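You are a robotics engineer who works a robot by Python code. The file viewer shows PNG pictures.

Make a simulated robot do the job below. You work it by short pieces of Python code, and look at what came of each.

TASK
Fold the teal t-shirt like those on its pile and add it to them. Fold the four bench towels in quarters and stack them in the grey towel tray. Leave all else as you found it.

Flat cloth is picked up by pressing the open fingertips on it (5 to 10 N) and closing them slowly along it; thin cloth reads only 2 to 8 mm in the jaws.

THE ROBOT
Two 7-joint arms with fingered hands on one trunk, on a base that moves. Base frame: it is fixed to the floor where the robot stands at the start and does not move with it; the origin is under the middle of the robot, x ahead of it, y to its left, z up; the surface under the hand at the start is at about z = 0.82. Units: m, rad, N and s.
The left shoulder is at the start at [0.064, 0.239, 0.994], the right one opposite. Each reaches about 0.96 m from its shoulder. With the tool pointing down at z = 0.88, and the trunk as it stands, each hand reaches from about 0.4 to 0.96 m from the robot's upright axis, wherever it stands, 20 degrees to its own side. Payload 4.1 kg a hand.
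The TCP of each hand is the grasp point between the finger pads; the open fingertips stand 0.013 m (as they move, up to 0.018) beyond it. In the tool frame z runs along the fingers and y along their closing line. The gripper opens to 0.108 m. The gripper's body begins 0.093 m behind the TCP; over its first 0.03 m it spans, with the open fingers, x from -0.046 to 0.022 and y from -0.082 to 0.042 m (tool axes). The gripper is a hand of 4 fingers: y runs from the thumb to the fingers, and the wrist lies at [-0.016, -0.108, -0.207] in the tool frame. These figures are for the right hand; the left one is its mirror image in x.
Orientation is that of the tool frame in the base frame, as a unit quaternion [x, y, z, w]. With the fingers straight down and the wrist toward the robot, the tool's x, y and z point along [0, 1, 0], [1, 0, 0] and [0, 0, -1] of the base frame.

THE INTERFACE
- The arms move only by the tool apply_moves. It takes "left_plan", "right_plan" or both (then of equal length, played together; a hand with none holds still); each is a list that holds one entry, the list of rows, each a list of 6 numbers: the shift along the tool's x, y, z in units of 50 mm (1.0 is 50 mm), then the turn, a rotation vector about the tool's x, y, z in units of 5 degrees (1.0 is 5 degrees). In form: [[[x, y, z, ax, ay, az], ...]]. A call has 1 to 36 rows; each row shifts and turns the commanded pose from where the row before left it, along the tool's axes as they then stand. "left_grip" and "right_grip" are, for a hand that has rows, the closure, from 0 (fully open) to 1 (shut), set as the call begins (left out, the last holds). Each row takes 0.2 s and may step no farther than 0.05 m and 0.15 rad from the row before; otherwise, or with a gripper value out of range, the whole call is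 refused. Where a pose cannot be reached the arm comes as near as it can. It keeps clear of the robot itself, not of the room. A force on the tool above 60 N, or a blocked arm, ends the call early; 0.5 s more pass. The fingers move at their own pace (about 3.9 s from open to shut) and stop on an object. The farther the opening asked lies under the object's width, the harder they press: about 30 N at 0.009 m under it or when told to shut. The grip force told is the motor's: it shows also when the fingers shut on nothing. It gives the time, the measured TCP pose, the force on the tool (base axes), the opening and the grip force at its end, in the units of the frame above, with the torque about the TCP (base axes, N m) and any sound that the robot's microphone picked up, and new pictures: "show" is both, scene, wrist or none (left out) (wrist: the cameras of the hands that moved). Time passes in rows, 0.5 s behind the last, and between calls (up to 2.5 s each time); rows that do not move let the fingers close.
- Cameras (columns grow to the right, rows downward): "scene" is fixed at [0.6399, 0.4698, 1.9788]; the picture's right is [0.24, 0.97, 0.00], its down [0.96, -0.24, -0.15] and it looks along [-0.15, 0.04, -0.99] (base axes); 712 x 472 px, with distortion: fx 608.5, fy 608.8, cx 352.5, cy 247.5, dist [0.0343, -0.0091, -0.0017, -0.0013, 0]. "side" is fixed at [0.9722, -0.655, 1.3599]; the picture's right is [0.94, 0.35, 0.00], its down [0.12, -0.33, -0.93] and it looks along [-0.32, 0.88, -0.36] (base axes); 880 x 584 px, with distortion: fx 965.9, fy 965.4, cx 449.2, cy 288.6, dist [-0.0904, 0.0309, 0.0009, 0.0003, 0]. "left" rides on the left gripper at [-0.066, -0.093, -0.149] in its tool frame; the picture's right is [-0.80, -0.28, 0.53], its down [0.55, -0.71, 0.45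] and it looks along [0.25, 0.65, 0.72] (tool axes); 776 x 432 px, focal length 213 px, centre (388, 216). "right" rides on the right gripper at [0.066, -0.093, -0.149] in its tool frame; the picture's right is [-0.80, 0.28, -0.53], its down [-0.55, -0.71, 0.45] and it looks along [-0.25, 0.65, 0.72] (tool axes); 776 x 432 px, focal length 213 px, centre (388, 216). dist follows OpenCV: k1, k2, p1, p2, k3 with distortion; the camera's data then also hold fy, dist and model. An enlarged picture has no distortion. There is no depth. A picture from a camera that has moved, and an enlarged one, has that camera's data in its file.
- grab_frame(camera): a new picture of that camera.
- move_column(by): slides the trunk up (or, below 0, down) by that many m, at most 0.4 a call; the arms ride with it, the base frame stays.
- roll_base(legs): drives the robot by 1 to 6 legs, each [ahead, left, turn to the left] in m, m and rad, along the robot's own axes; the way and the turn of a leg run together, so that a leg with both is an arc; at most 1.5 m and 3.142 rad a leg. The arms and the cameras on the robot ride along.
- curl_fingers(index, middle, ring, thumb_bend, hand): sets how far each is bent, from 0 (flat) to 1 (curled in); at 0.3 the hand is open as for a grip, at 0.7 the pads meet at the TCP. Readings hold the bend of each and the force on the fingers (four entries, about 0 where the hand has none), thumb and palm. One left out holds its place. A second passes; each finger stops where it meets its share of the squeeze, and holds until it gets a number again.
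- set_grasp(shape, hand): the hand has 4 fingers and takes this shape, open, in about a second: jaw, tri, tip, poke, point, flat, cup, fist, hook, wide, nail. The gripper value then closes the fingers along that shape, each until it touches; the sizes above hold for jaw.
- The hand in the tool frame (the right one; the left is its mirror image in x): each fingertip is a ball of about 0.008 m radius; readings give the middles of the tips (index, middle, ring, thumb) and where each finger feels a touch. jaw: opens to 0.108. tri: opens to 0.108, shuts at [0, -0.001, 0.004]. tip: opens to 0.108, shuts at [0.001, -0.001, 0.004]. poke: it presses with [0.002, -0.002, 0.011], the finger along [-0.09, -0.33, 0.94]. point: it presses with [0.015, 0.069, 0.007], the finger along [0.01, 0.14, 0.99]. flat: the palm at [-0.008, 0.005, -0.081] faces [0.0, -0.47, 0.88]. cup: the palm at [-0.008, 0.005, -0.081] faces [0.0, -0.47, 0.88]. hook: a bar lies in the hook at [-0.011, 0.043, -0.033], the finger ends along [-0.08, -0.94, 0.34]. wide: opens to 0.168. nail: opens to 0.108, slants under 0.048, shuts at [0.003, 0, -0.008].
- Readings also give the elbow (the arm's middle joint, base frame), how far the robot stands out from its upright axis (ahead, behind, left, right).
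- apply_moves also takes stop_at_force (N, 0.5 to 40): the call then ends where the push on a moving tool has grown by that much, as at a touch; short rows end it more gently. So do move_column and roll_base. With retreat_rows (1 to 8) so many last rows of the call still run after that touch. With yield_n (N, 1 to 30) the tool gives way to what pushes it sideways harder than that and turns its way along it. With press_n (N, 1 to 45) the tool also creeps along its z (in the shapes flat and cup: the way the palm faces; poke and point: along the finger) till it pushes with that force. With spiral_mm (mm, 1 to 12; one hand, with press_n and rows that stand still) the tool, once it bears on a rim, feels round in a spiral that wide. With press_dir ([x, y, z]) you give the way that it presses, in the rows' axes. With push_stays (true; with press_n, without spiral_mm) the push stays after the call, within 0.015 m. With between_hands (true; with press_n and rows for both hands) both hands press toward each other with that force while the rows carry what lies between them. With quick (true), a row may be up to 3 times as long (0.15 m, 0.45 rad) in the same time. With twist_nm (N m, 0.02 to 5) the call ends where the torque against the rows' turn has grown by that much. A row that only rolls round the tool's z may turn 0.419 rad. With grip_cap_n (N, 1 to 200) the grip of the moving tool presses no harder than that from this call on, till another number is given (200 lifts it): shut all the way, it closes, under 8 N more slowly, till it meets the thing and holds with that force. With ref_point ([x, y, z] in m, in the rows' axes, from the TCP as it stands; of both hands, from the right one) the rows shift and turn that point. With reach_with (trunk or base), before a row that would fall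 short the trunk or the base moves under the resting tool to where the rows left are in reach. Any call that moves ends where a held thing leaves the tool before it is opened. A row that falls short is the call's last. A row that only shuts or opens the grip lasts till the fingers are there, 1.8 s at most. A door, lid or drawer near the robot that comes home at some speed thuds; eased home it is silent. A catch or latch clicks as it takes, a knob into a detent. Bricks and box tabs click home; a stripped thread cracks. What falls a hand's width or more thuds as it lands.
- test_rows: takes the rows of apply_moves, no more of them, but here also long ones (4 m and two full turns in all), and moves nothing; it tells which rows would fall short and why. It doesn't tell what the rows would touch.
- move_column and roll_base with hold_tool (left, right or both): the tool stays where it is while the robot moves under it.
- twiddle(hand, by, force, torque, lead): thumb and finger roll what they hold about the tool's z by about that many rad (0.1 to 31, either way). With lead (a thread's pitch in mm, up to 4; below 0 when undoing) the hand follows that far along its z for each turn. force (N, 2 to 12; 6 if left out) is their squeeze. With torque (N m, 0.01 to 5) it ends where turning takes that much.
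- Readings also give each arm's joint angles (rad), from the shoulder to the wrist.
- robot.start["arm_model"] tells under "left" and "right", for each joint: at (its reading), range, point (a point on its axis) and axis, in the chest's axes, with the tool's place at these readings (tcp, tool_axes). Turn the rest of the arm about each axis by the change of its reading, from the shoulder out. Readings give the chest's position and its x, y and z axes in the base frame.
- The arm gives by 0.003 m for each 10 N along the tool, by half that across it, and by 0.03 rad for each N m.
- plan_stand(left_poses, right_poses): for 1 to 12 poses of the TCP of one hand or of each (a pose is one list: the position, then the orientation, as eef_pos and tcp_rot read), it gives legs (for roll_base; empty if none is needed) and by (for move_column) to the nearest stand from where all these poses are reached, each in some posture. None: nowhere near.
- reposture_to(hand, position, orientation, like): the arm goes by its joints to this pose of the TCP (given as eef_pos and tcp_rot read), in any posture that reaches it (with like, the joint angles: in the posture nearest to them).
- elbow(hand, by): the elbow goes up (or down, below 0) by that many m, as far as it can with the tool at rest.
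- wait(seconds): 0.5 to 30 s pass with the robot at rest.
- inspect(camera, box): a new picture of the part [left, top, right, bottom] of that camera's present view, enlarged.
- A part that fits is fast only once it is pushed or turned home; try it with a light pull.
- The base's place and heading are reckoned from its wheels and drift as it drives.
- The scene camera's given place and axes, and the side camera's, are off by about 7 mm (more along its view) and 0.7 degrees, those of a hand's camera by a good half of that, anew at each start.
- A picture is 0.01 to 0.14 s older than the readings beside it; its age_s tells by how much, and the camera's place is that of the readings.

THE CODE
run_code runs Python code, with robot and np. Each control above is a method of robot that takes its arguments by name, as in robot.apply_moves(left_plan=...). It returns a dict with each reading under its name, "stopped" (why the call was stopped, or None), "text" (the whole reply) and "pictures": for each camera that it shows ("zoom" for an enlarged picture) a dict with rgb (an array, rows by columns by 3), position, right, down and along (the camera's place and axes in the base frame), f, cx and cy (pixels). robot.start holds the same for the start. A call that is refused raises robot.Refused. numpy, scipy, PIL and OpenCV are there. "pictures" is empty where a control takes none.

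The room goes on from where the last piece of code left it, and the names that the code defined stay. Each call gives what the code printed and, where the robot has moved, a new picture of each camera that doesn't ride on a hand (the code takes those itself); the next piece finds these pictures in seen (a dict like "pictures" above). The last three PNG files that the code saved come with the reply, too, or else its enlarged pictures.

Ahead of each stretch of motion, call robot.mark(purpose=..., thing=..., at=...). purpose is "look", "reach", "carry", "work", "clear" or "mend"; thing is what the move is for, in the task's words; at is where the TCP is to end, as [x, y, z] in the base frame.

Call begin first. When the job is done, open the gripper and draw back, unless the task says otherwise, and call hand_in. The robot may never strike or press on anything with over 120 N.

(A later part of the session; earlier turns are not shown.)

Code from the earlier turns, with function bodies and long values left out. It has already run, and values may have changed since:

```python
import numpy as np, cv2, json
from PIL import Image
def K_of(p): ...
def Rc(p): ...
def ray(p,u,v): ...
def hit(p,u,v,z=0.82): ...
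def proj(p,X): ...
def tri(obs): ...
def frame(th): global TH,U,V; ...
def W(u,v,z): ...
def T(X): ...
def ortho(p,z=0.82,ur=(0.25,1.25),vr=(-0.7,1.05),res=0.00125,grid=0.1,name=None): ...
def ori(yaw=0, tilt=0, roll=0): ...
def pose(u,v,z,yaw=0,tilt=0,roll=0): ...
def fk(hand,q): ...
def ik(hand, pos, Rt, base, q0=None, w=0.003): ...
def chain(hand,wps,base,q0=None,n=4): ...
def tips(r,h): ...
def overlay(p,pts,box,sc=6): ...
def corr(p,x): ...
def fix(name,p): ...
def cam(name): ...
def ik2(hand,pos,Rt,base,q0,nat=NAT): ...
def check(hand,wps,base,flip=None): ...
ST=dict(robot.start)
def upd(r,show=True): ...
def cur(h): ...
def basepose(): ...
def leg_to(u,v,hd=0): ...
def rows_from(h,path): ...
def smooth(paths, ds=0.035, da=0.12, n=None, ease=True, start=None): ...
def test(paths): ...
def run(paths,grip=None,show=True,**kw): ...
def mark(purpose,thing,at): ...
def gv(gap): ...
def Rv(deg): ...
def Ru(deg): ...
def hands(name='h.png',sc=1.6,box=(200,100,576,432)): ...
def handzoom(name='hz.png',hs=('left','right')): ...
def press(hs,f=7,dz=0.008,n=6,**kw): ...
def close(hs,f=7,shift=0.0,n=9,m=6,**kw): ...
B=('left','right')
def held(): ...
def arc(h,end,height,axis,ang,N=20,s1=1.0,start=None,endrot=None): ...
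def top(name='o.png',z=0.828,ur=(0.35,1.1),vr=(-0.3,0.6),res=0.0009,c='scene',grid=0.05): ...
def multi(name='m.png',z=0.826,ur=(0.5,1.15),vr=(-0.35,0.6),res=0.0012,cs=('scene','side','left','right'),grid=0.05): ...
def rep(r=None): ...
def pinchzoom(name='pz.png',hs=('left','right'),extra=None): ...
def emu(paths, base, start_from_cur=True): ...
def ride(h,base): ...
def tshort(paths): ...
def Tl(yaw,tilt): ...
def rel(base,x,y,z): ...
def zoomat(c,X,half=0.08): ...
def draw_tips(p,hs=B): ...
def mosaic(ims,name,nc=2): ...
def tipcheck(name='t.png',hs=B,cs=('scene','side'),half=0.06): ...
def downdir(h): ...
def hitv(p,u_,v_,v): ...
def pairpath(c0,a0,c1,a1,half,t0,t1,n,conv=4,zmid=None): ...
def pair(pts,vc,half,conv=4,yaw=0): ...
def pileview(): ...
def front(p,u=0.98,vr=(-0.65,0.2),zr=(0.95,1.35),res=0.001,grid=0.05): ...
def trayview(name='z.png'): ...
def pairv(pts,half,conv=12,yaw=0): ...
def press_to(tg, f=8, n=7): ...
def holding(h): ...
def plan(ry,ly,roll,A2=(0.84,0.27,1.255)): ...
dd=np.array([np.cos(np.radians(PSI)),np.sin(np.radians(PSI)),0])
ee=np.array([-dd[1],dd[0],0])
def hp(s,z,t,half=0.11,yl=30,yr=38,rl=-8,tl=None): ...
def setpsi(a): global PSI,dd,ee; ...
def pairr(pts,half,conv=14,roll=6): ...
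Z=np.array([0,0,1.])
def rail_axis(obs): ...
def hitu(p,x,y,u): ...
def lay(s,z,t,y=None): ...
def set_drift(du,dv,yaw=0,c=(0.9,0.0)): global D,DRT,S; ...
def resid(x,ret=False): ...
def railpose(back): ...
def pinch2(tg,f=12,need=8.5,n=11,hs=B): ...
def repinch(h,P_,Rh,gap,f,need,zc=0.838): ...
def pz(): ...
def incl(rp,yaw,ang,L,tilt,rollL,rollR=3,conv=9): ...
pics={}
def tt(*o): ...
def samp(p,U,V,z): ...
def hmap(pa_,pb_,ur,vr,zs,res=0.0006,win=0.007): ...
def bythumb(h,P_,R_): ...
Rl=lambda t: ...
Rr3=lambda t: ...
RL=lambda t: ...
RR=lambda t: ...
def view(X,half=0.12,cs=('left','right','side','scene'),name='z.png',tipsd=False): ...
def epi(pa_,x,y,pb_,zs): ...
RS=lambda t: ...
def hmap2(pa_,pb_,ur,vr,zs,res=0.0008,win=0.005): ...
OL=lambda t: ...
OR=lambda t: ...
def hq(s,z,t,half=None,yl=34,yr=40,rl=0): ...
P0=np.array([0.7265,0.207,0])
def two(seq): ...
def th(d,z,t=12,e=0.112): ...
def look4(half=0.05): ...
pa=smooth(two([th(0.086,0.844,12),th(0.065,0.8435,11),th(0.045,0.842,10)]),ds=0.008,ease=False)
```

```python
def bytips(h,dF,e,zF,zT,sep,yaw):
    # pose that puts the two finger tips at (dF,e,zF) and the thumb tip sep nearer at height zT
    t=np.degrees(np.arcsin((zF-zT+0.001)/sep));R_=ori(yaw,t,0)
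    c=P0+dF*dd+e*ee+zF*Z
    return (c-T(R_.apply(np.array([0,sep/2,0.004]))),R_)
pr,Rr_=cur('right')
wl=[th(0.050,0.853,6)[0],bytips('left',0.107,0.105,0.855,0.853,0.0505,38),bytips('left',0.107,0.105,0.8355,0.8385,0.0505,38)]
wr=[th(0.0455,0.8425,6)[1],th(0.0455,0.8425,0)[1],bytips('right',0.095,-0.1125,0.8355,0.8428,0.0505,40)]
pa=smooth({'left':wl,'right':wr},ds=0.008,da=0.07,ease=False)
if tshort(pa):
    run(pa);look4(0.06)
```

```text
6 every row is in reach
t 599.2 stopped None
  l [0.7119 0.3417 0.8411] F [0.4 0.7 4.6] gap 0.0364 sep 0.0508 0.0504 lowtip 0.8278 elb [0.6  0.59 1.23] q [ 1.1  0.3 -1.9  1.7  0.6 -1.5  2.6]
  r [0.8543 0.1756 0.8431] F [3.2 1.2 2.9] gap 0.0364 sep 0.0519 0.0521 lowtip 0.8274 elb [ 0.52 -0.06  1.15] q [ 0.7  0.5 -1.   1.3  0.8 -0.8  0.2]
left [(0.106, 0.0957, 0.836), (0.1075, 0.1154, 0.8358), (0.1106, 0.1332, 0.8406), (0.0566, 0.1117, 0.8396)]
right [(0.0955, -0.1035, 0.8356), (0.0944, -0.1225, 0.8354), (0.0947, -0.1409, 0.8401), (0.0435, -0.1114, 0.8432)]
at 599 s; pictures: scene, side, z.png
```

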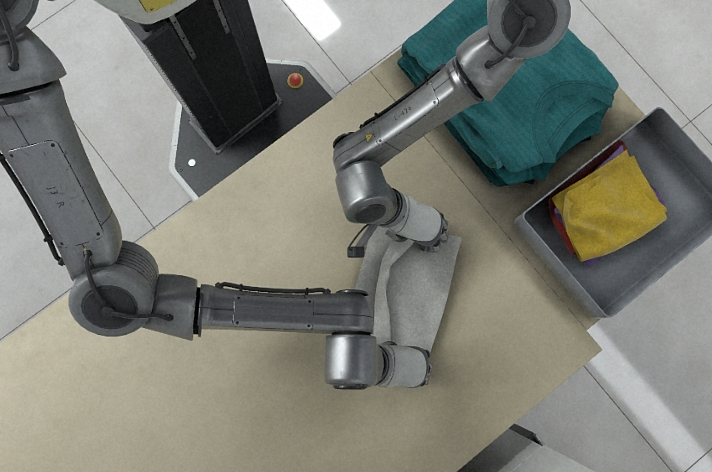

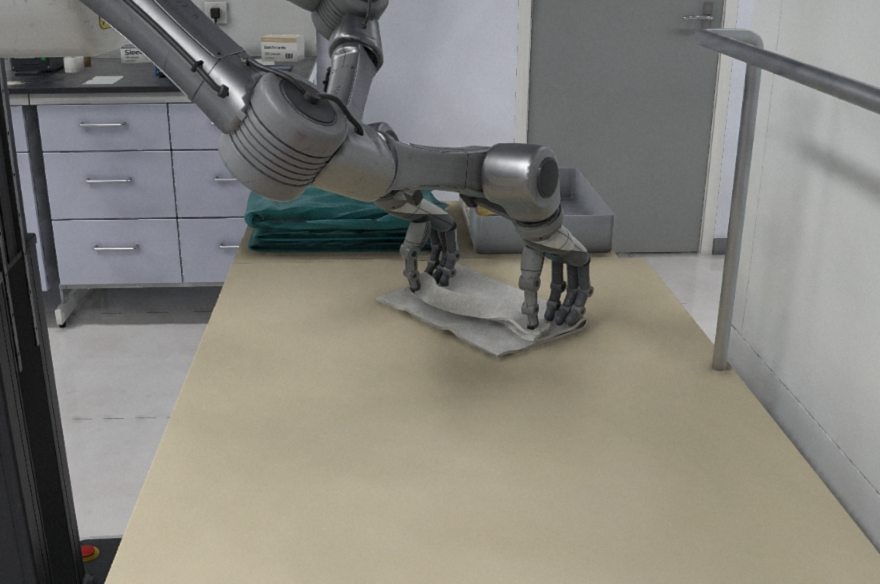

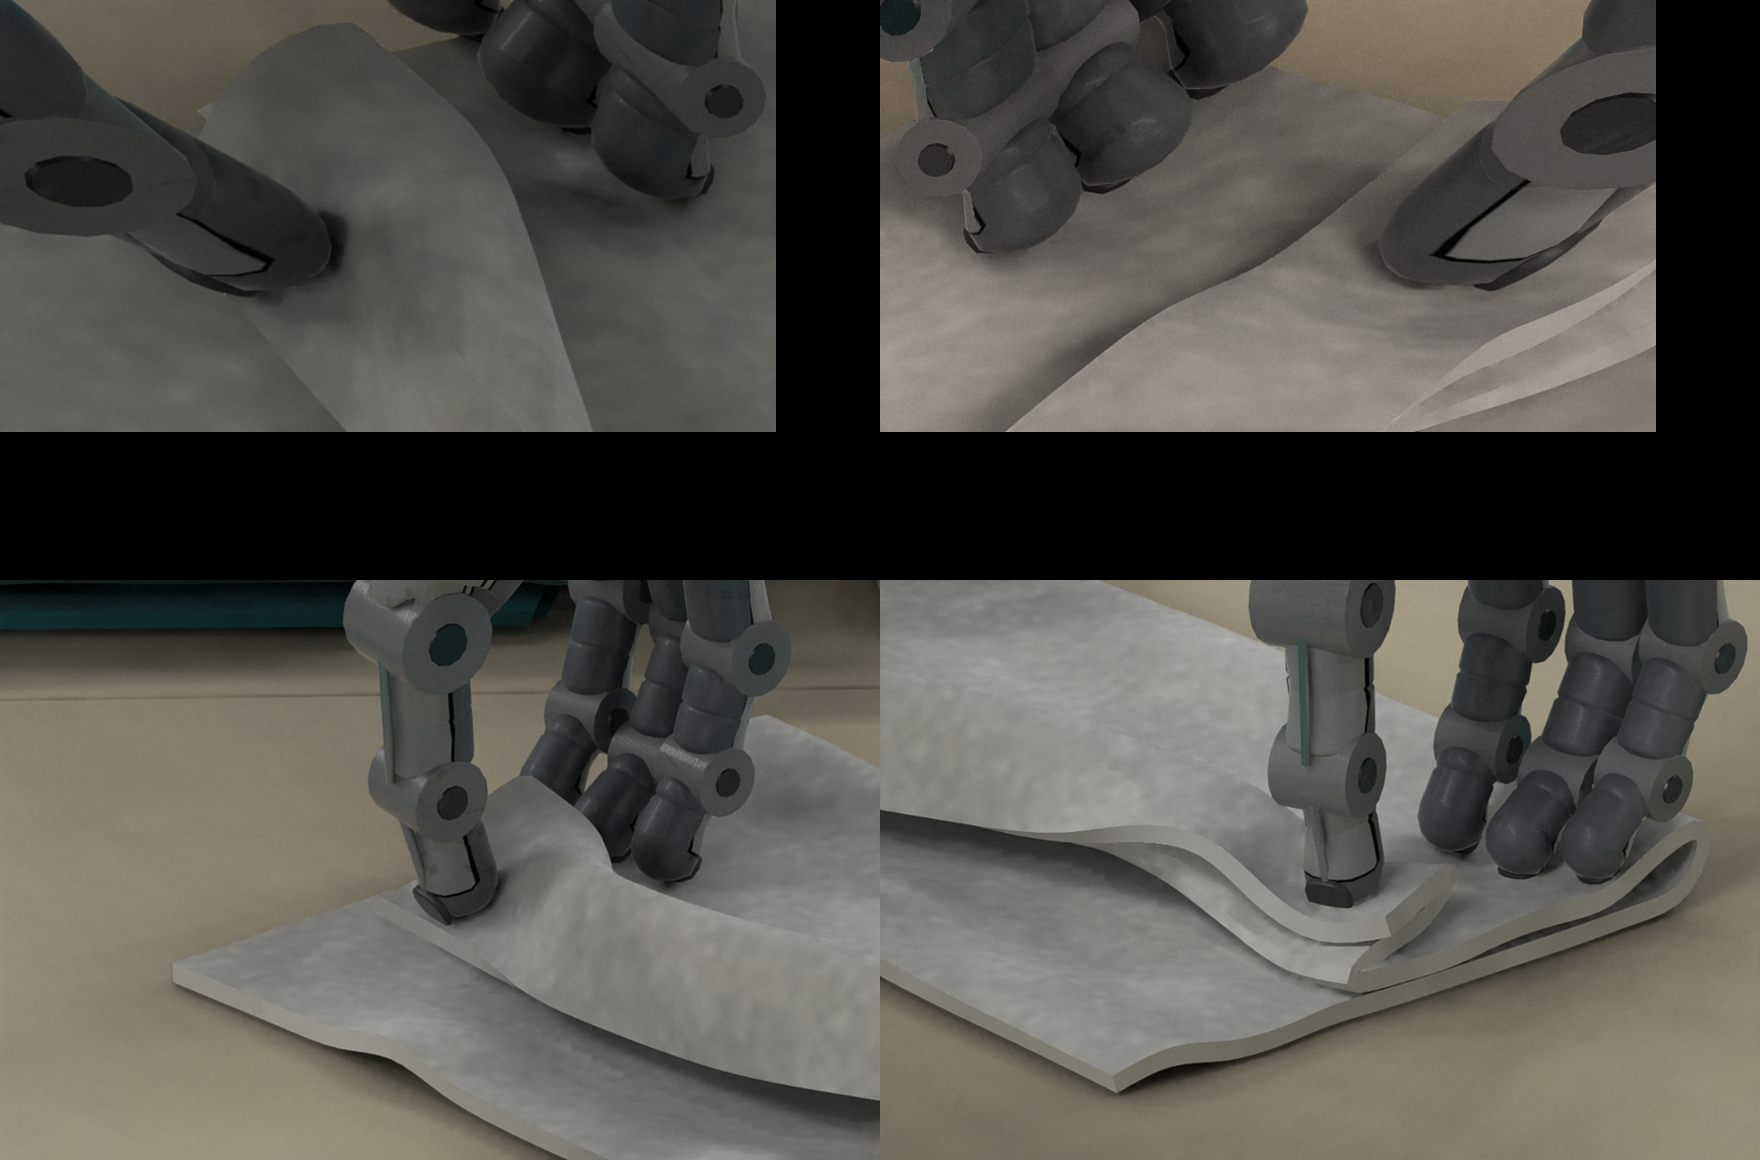

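```python
def spread(sl,sr,n,zl,zr,s0):
    pa={'left':[],'right':[]}
    for i in range(1,n+1):
        f=i/n
        pa['left'].append(bytips('left',0.107,0.1055,0.8345,zl[0]+(zl[1]-zl[0])*f,s0[0]+(sl-s0[0])*f,38))
        pa['right'].append(bytips('right',0.095,-0.113,0.8343,zr[0]+(zr[1]-zr[0])*f,s0[1]+(sr-s0[1])*f,40))
    return pa
run({'left':[bytips('left',0.107,0.1055,0.8345,0.8372,0.0505,38)],'right':[bytips('right',0.095,-0.113,0.8343,0.8428,0.0515,40)]},show=False)
pa=spread(0.0835,0.0845,6,(0.8372,0.837),(0.8428,0.842),(0.0505,0.0515))
run(pa,grip={h:gv(0.068) for h in B});look4(0.06)
```

```text
t 601.7 stopped None
  l [0.6993 0.332  0.8395] F [2.3 2.2 8.9] gap 0.0699 sep 0.0848 0.0867 lowtip 0.8266 elb [0.6  0.57 1.23] q [ 1.1  0.3 -1.9  1.7  0.6 -1.5  2.6]
  r [0.8409 0.164  0.8402] F [1.2 0.9 0.9] gap 0.0359 sep 0.0388 0.0448 lowtip 0.8270 elb [ 0.49 -0.08  1.14] q [ 0.7  0.6 -1.   1.4  0.8 -0.8  0.2]
left [(0.1085, 0.0959, 0.8353), (0.1122, 0.1135, 0.8346), (0.1115, 0.1327, 0.8388), (0.0255, 0.1177, 0.8371)]
right [(0.0743, -0.1025, 0.8354), (0.079, -0.1215, 0.835), (0.0778, -0.1393, 0.8377), (0.0352, -0.1091, 0.8407)]
at 602 s; pictures: scene, side, z.png
```

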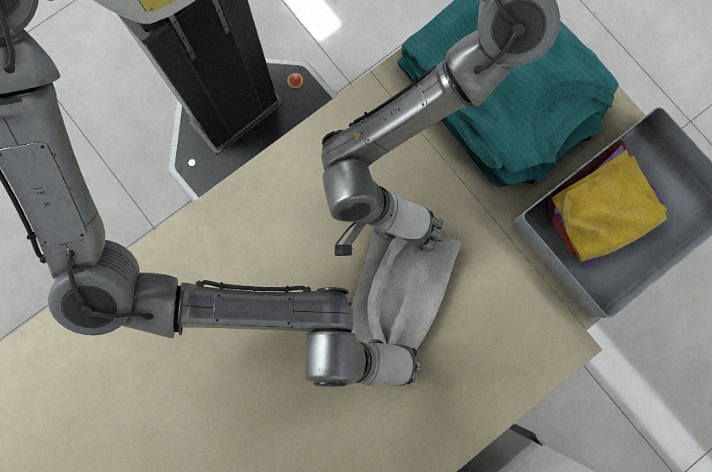

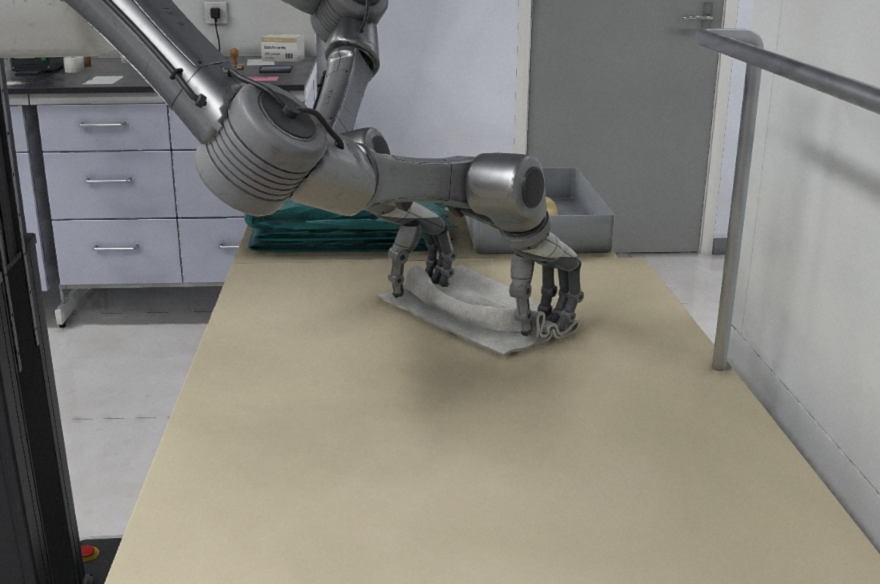

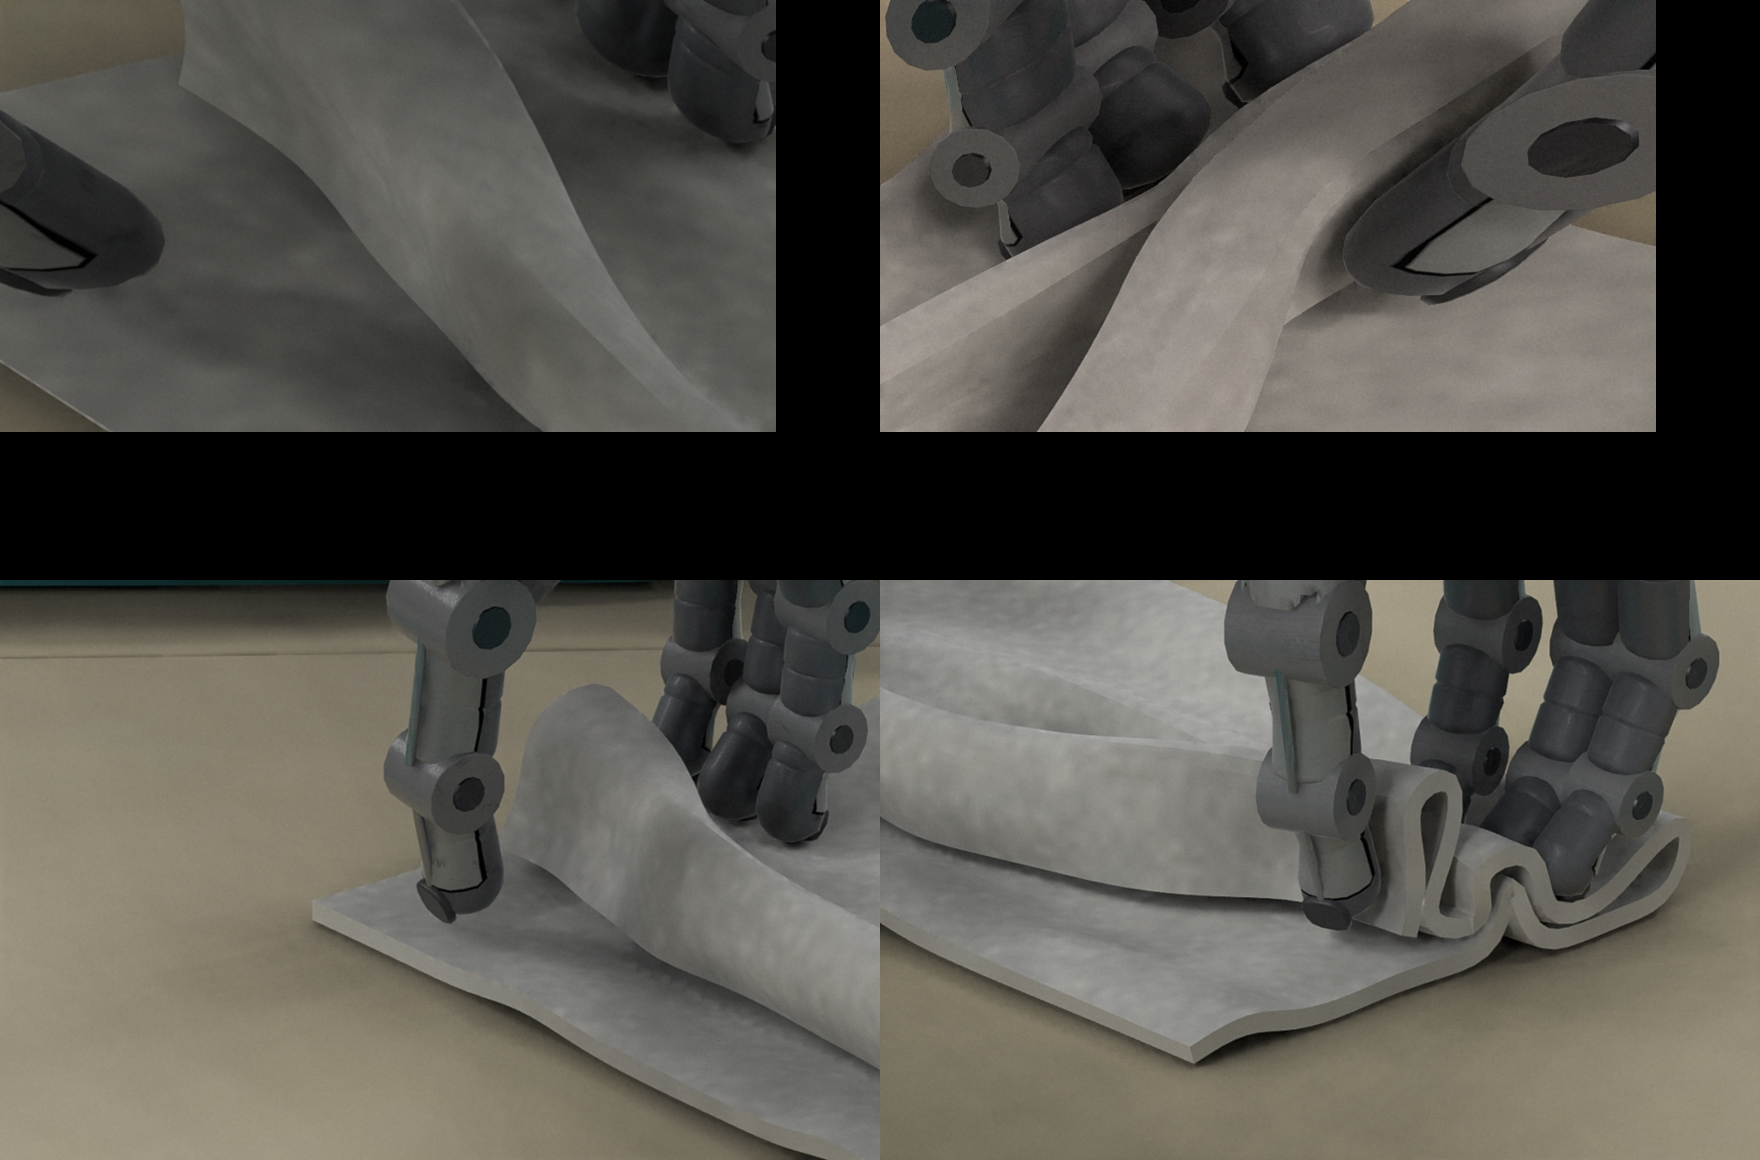

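```python
def Q(d,e,z): return P0+d*dd+e*ee+z*Z
pl,Rl_=cur('left');pr,Rr_=cur('right')
wl=[(pl+0.04*Z,ori(33,-2)),(Q(0.10,0.06,0.915),ori(-5,2,-3)),(Q(0.125,-0.03,0.92),ori(-46,8,-8))]
wr=[(pr+0.04*Z,ori(40,-4)),(Q(0.025,-0.115,0.90),ori(38,6)),(Q(-0.01,-0.115,0.90),ori(36,14))]
pa=smooth({'left':wl,'right':wr},ds=0.025,da=0.12)
if tshort(pa):
    mark('mend','white towel',tuple(Q(0.125,-0.03,0.92)))
    run({h:pa[h][:3] for h in B},show=False)
    run({h:pa[h][3:] for h in B},grip={'left':gv(0.02),'right':gv(0.002)})
    ps=multi(z=0.828,ur=(0.58,1.0),vr=(0.05,0.49),res=0.0007,cs=('left','right','scene','side'))
    Image.fromarray(zoomat('side',W(0.78,0.24,0.84),0.11)['rgb']).save('z.png')
```

```text
16 every row is in reach
t 606.5 stopped None
  l [0.8382 0.2717 0.9184] F [0.3 1.8 2.5] gap 0.02 sep 0.0353 0.0365 lowtip 0.9048 elb [0.62 0.64 1.29] q [ 1.2  0.5 -2.   1.3 -0.  -0.1  1.9]
  r [0.7983 0.1176 0.9002] F [ 0.5 -0.2  0.1] gap 0.0 sep 0.0108 0.0089 lowtip 0.8885 elb [ 0.39 -0.16  1.12] q [ 0.4  0.8 -0.8  1.7  0.5 -0.6  0.3]
at 607 s; pictures: scene, side, m.png, z.png
```

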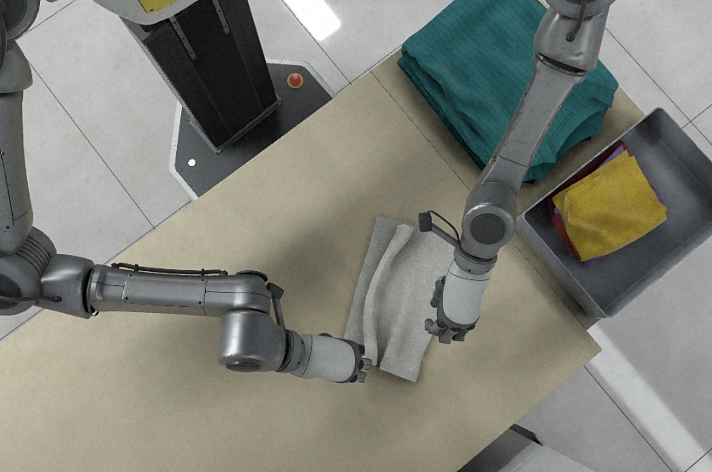

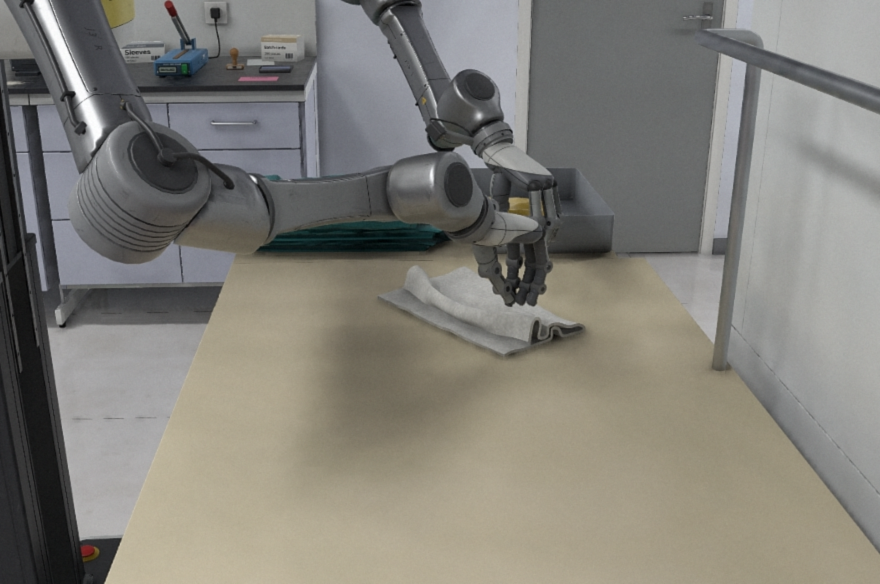

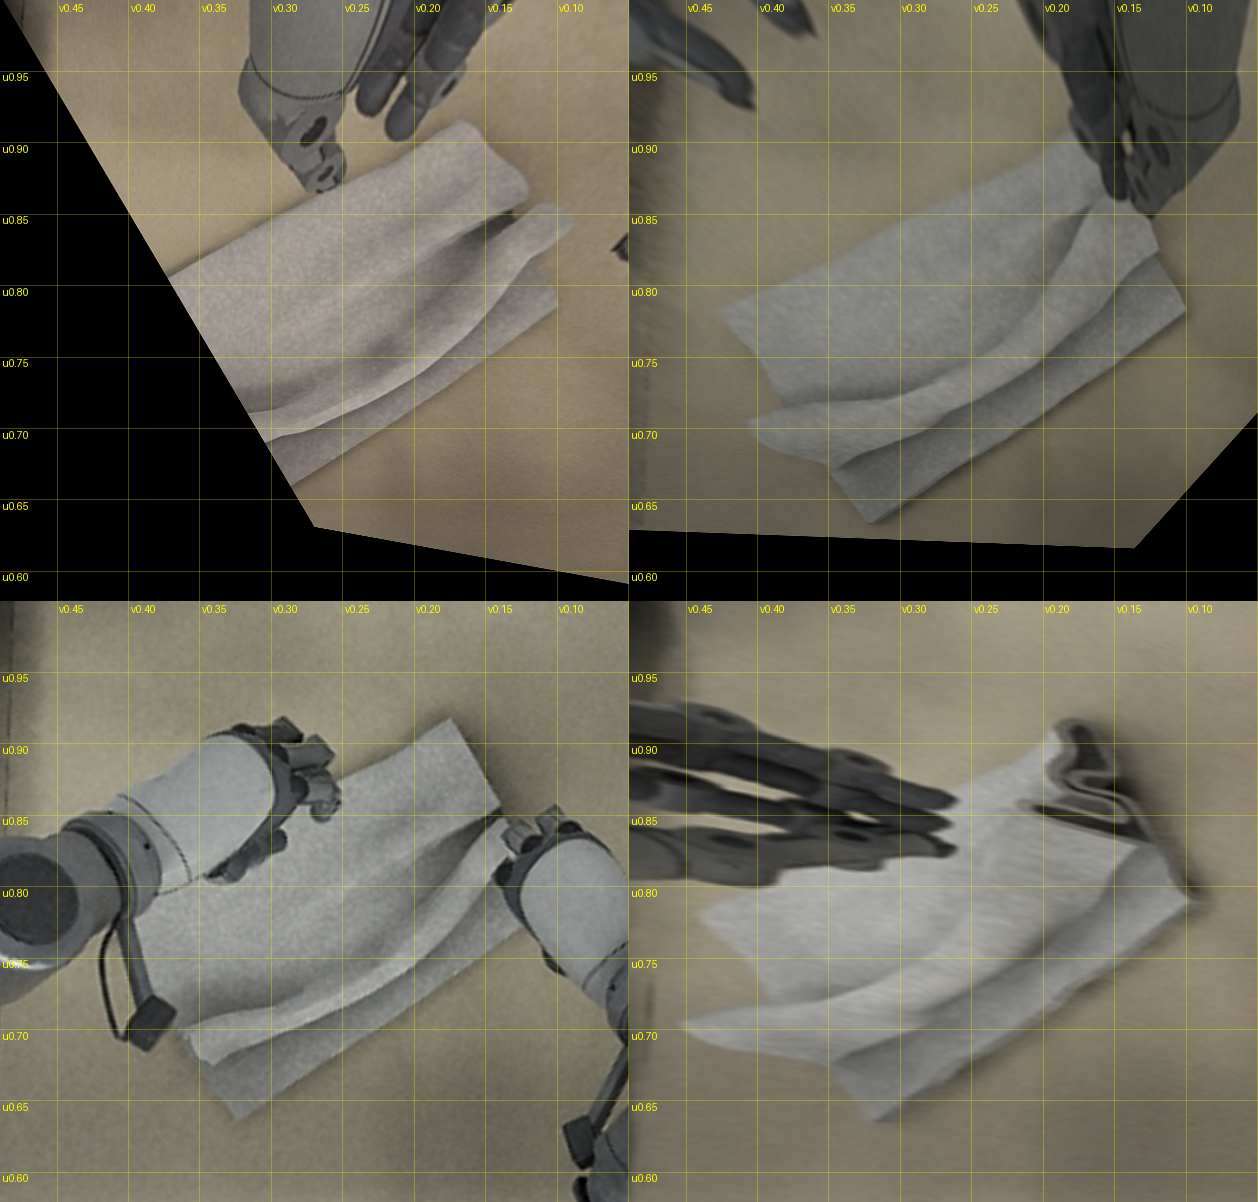

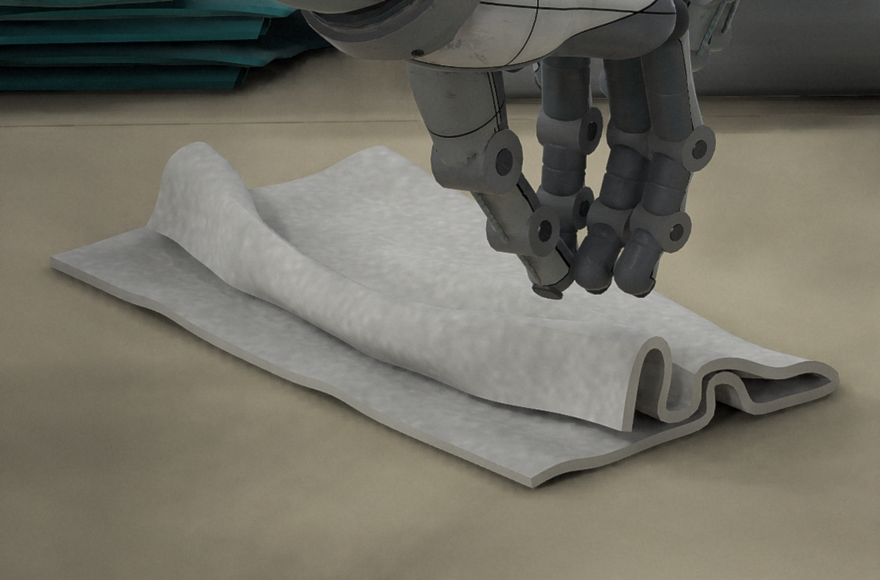

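```python
setpsi(34.6);P0=np.array([0.7105,0.211,0])
def dez(X): x=T(X)-P0; return np.round([x@dd,x@ee,x[2]],4)
def hite(p,x,y,e):
    r_=T(ray(p,x,y));o=T(np.array(p['position']))-P0;s=(e-o@ee)/(r_@ee);X=o+r_*s;return np.round([X@dd,X@ee,X[2]],4)
Sd=zoomat('side',W(0.78,0.24,0.84),0.11)
for nm,(x,y) in dict(corner=(533,483),foot=(628,430),apex=(655,337),trough=(678,420),crest=(720,358),fold=(838,378)).items():
    print(nm,hite(Sd,x,y,-0.135),hite(Sd,x,y,-0.142))
view(tuple(Q(0.07,-0.11,0.84)),0.06,cs=('left','right','side','scene'))
```

```text
corner [ 0.0074 -0.135   0.8226] [ 0.0004 -0.142   0.8271]
foot [ 0.0536 -0.135   0.8297] [ 0.0462 -0.142   0.8342]
apex [ 0.0651 -0.135   0.8622] [ 0.0576 -0.142   0.8664]
trough [ 0.0792 -0.135   0.8264] [ 0.0716 -0.142   0.8309]
crest [ 0.0996 -0.135   0.8451] [ 0.0918 -0.142   0.8494]
fold [ 0.1655 -0.135   0.8195] [ 0.1572 -0.142   0.8241]
at 607 s; pictures: z.png
```

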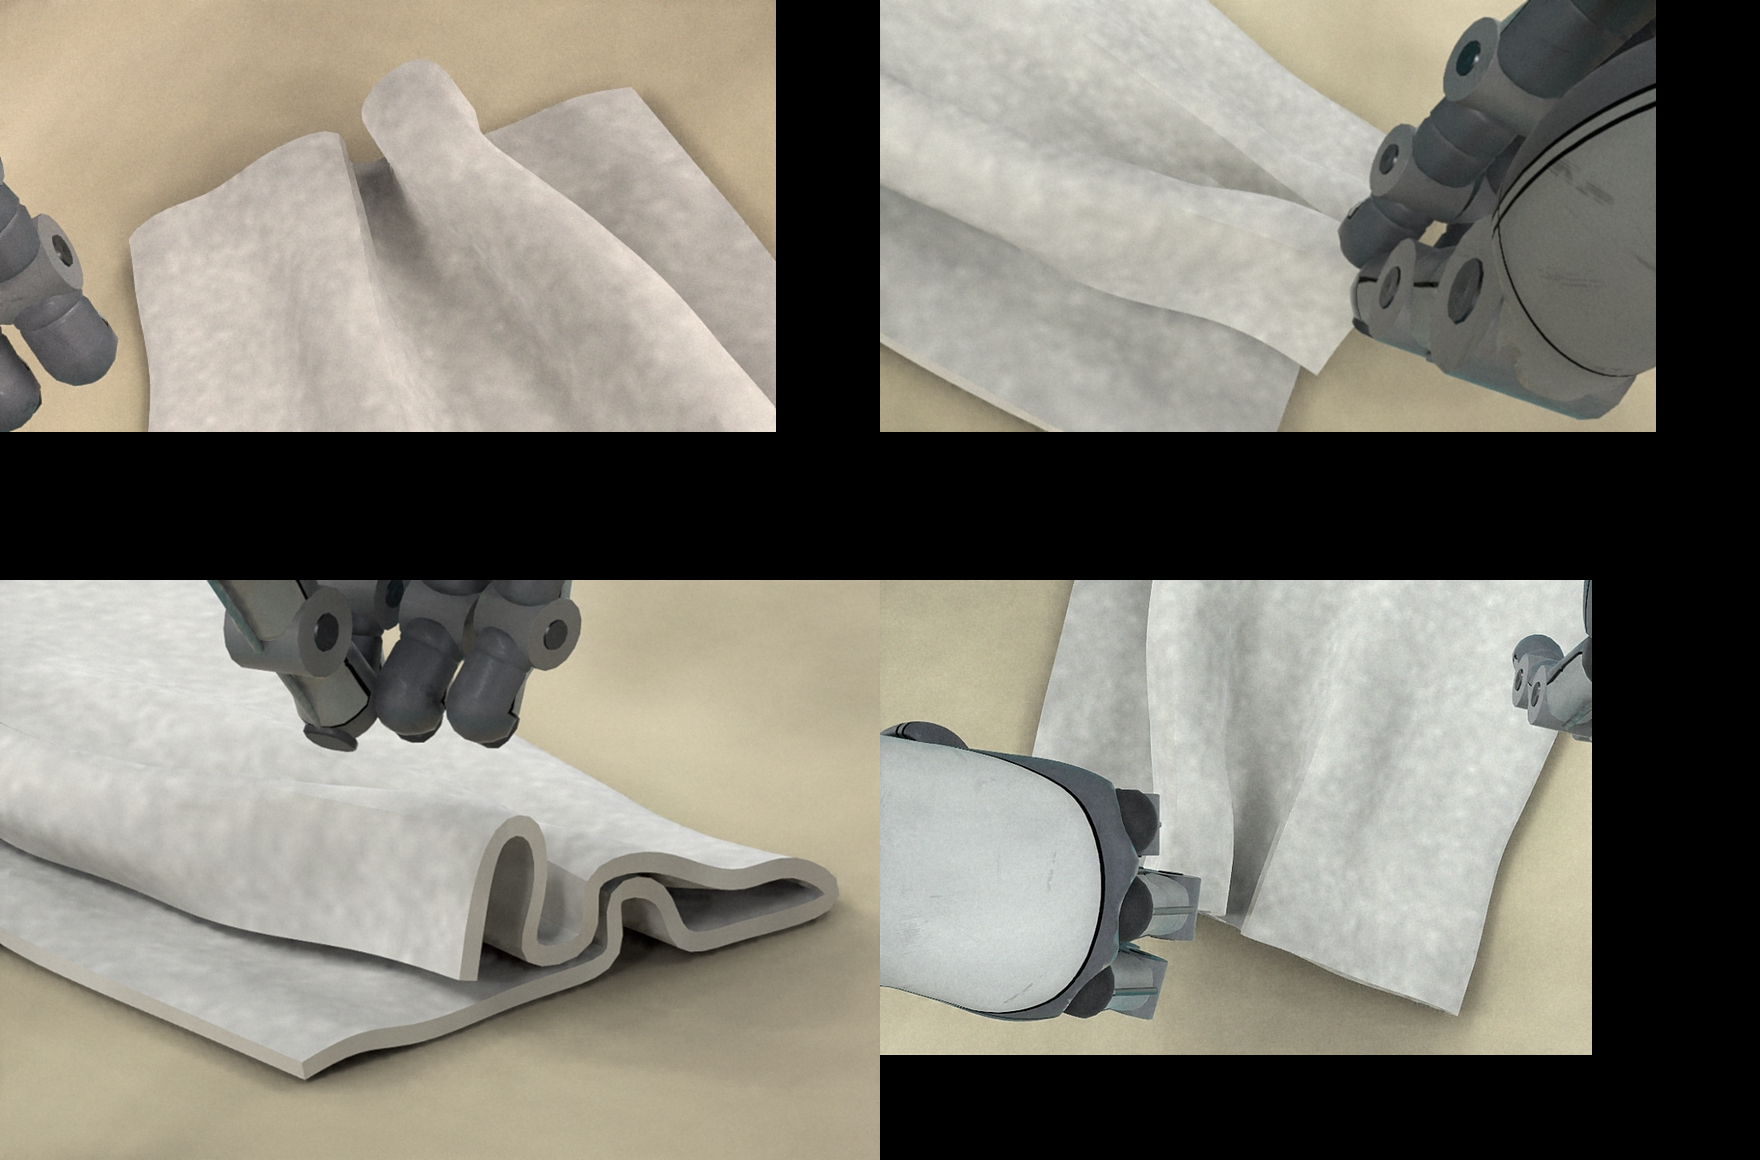

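```python
OP=ori(-55,2,-3);OD=lambda t=14:ori(34,t,0)
wl=[(Q(0.13,-0.075,0.885),ori(-52,4,-5)),(Q(0.131,-0.098,0.855),OP),(Q(0.131,-0.10,0.8395),OP)]
wr=[(Q(0.005,-0.113,0.885),OD()),(Q(0.02,-0.112,0.868),OD()),(Q(0.032,-0.112,0.865),OD())]
pa=smooth({'left':wl,'right':wr},ds=0.02)
pb=smooth({'left':[wl[-1]]*3,'right':[(Q(0.053,-0.112,0.864),OD(16)),(Q(0.070,-0.112,0.858),OD(18)),(Q(0.077,-0.112,0.849),OD(18))]},ds=0.011,ease=False,start={h:pa[h][-1] for h in B})
if tshort({h:pa[h]+pb[h] for h in B}):
    mark('mend','white towel',tuple(Q(0.077,-0.112,0.849)))
    run({h:pa[h]+pb[h] for h in B})
    view(tuple(Q(0.08,-0.11,0.84)),0.06)
```

```text
14 every row is in reach
t 609.8 stopped None
  l [0.8764 0.2021 0.8404] F [-0.3  1.8  6.9] gap 0.0179 sep 0.0351 0.0348 lowtip 0.8277 elb [0.59 0.48 1.23] q [ 1.2  0.1 -2.3  0.5  0.2  0.3  1.8]
  r [0.837  0.1624 0.8494] F [-1.4 -1.7  2.9] gap 0.0 sep 0.0040 -0.0024 lowtip 0.8385 elb [ 0.41 -0.09  1.09] q [ 0.4  0.6 -0.8  1.5  0.4 -0.4  0.3]
at 611 s; pictures: scene, side, z.png
```

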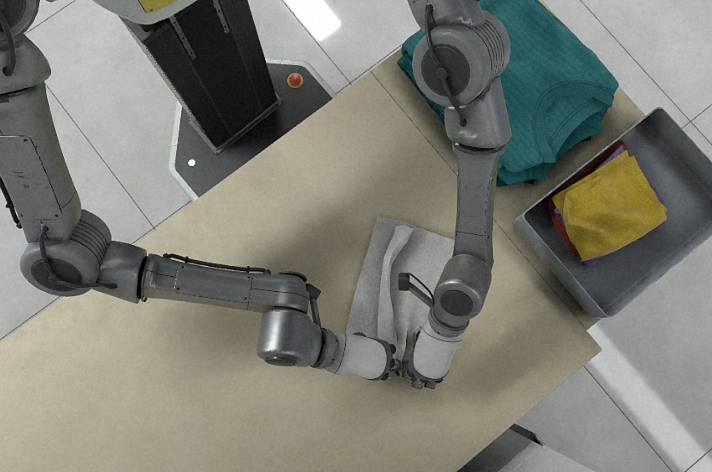

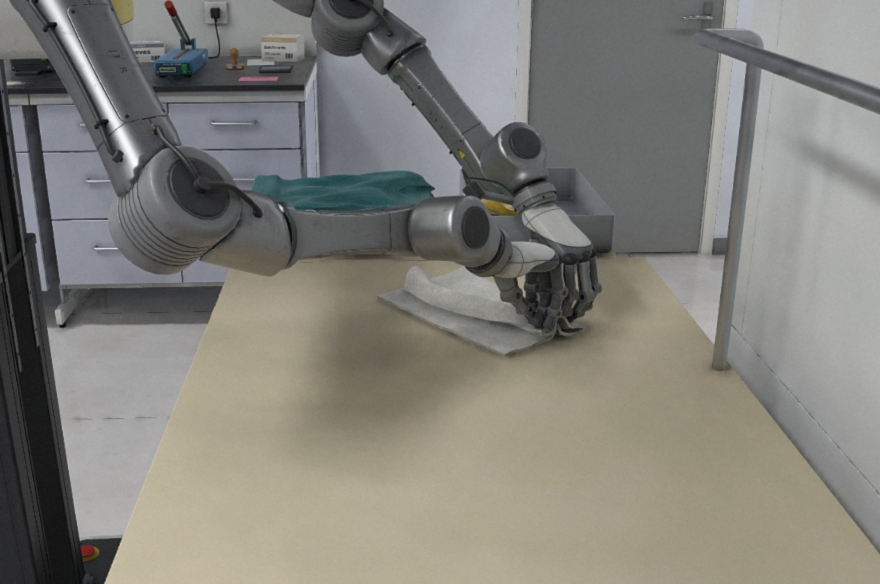

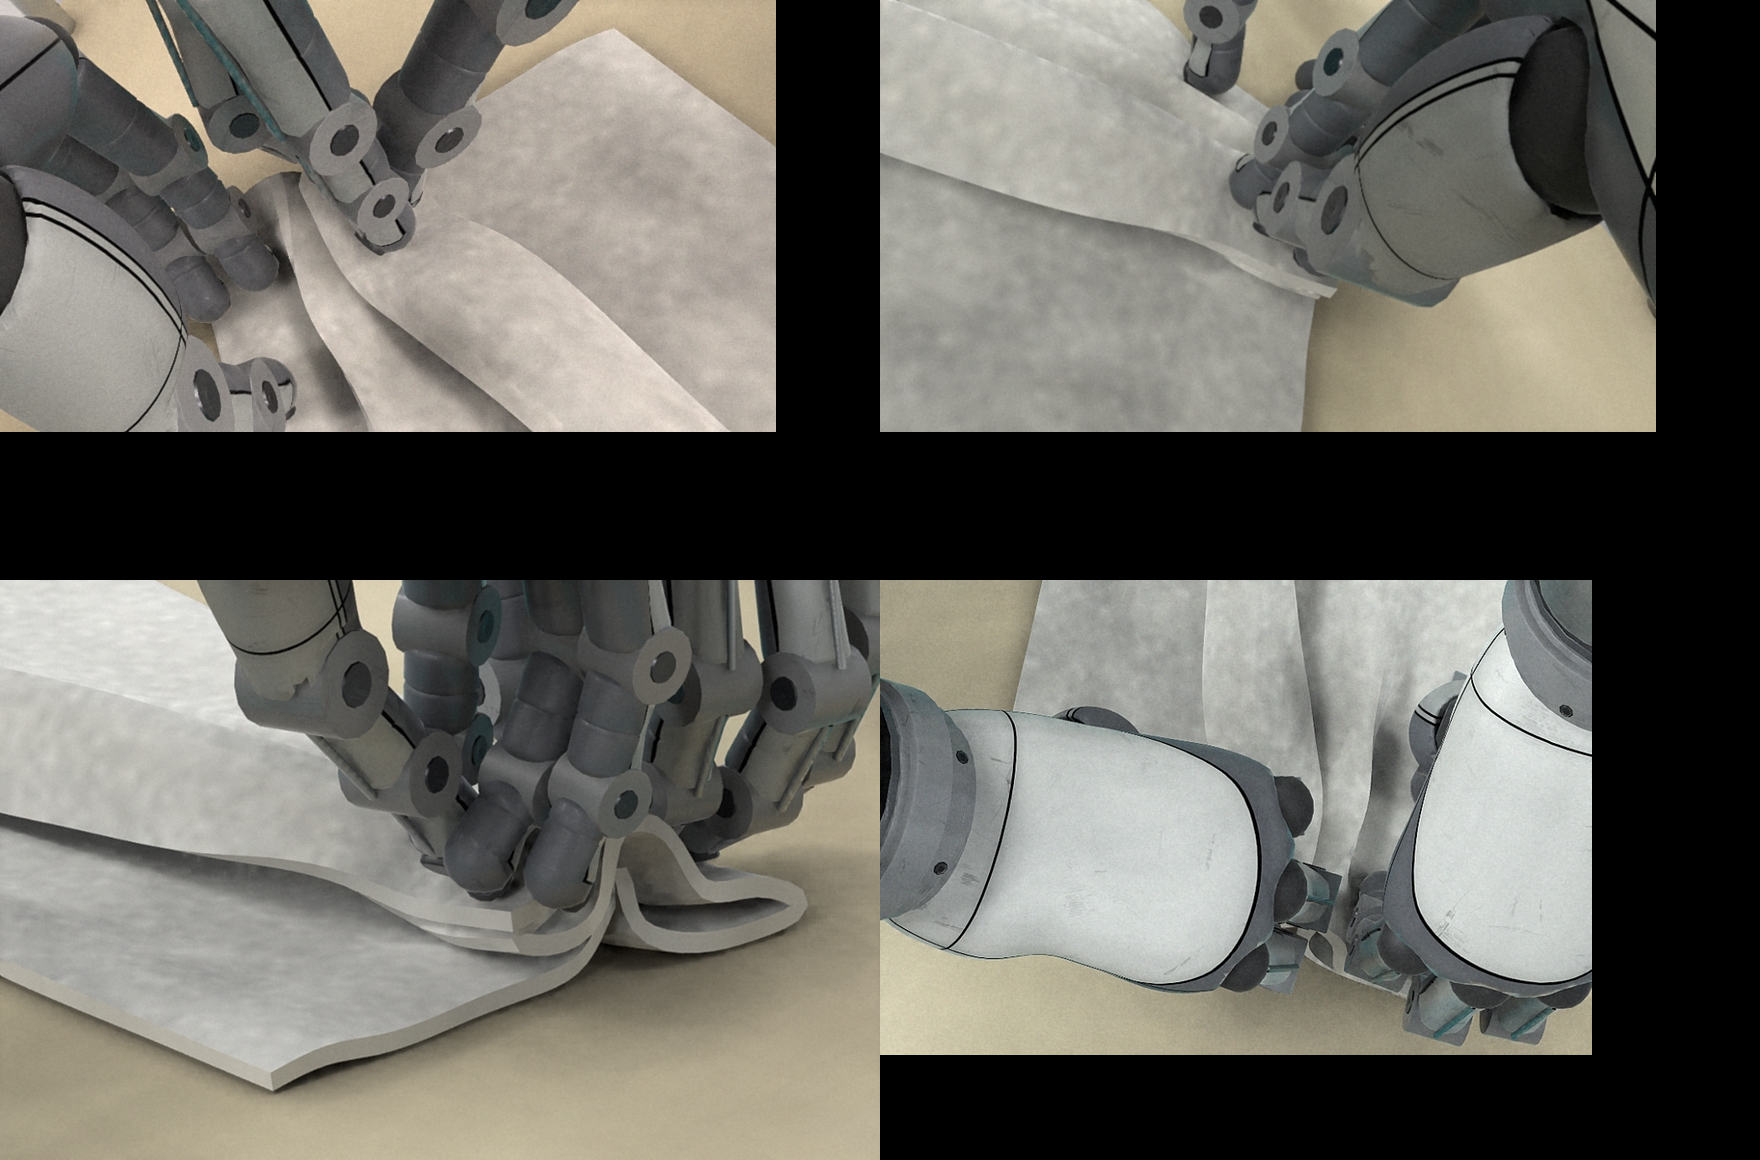

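```python
pl,Rl_=cur('left')
run({'left':[(pl-0.002*Z,Rl_)],'right':[(Q(0.076,-0.112,0.8455),OD(16))]},show=False)
pa=smooth({'right':[(Q(0.048,-0.112,0.8445),OD(10)),(Q(0.02,-0.112,0.843),OD(8))]},n=10,ease=False)
mark('mend','white towel',tuple(Q(-0.02,-0.112,0.84)))
run(pa,press_n=4)
view(tuple(Q(0.05,-0.11,0.84)),0.075)
```

```text
t 616.7 stopped None
  l [0.8765 0.2022 0.8393] F [-1.2  1.1  9.3] gap 0.02 sep 0.0356 0.0360 lowtip 0.8270 elb [0.59 0.48 1.22] q [ 1.2  0.  -2.2  0.5  0.1  0.3  1.9]
  r [0.7924 0.1319 0.8345] F [3.4 2.1 6. ] gap 0.0 sep 0.0039 -0.0074 lowtip 0.8224 elb [ 0.4  -0.12  1.1 ] q [ 0.4  0.6 -0.9  1.6  0.5 -0.6  0.3]
at 617 s; pictures: scene, side, z.png
```

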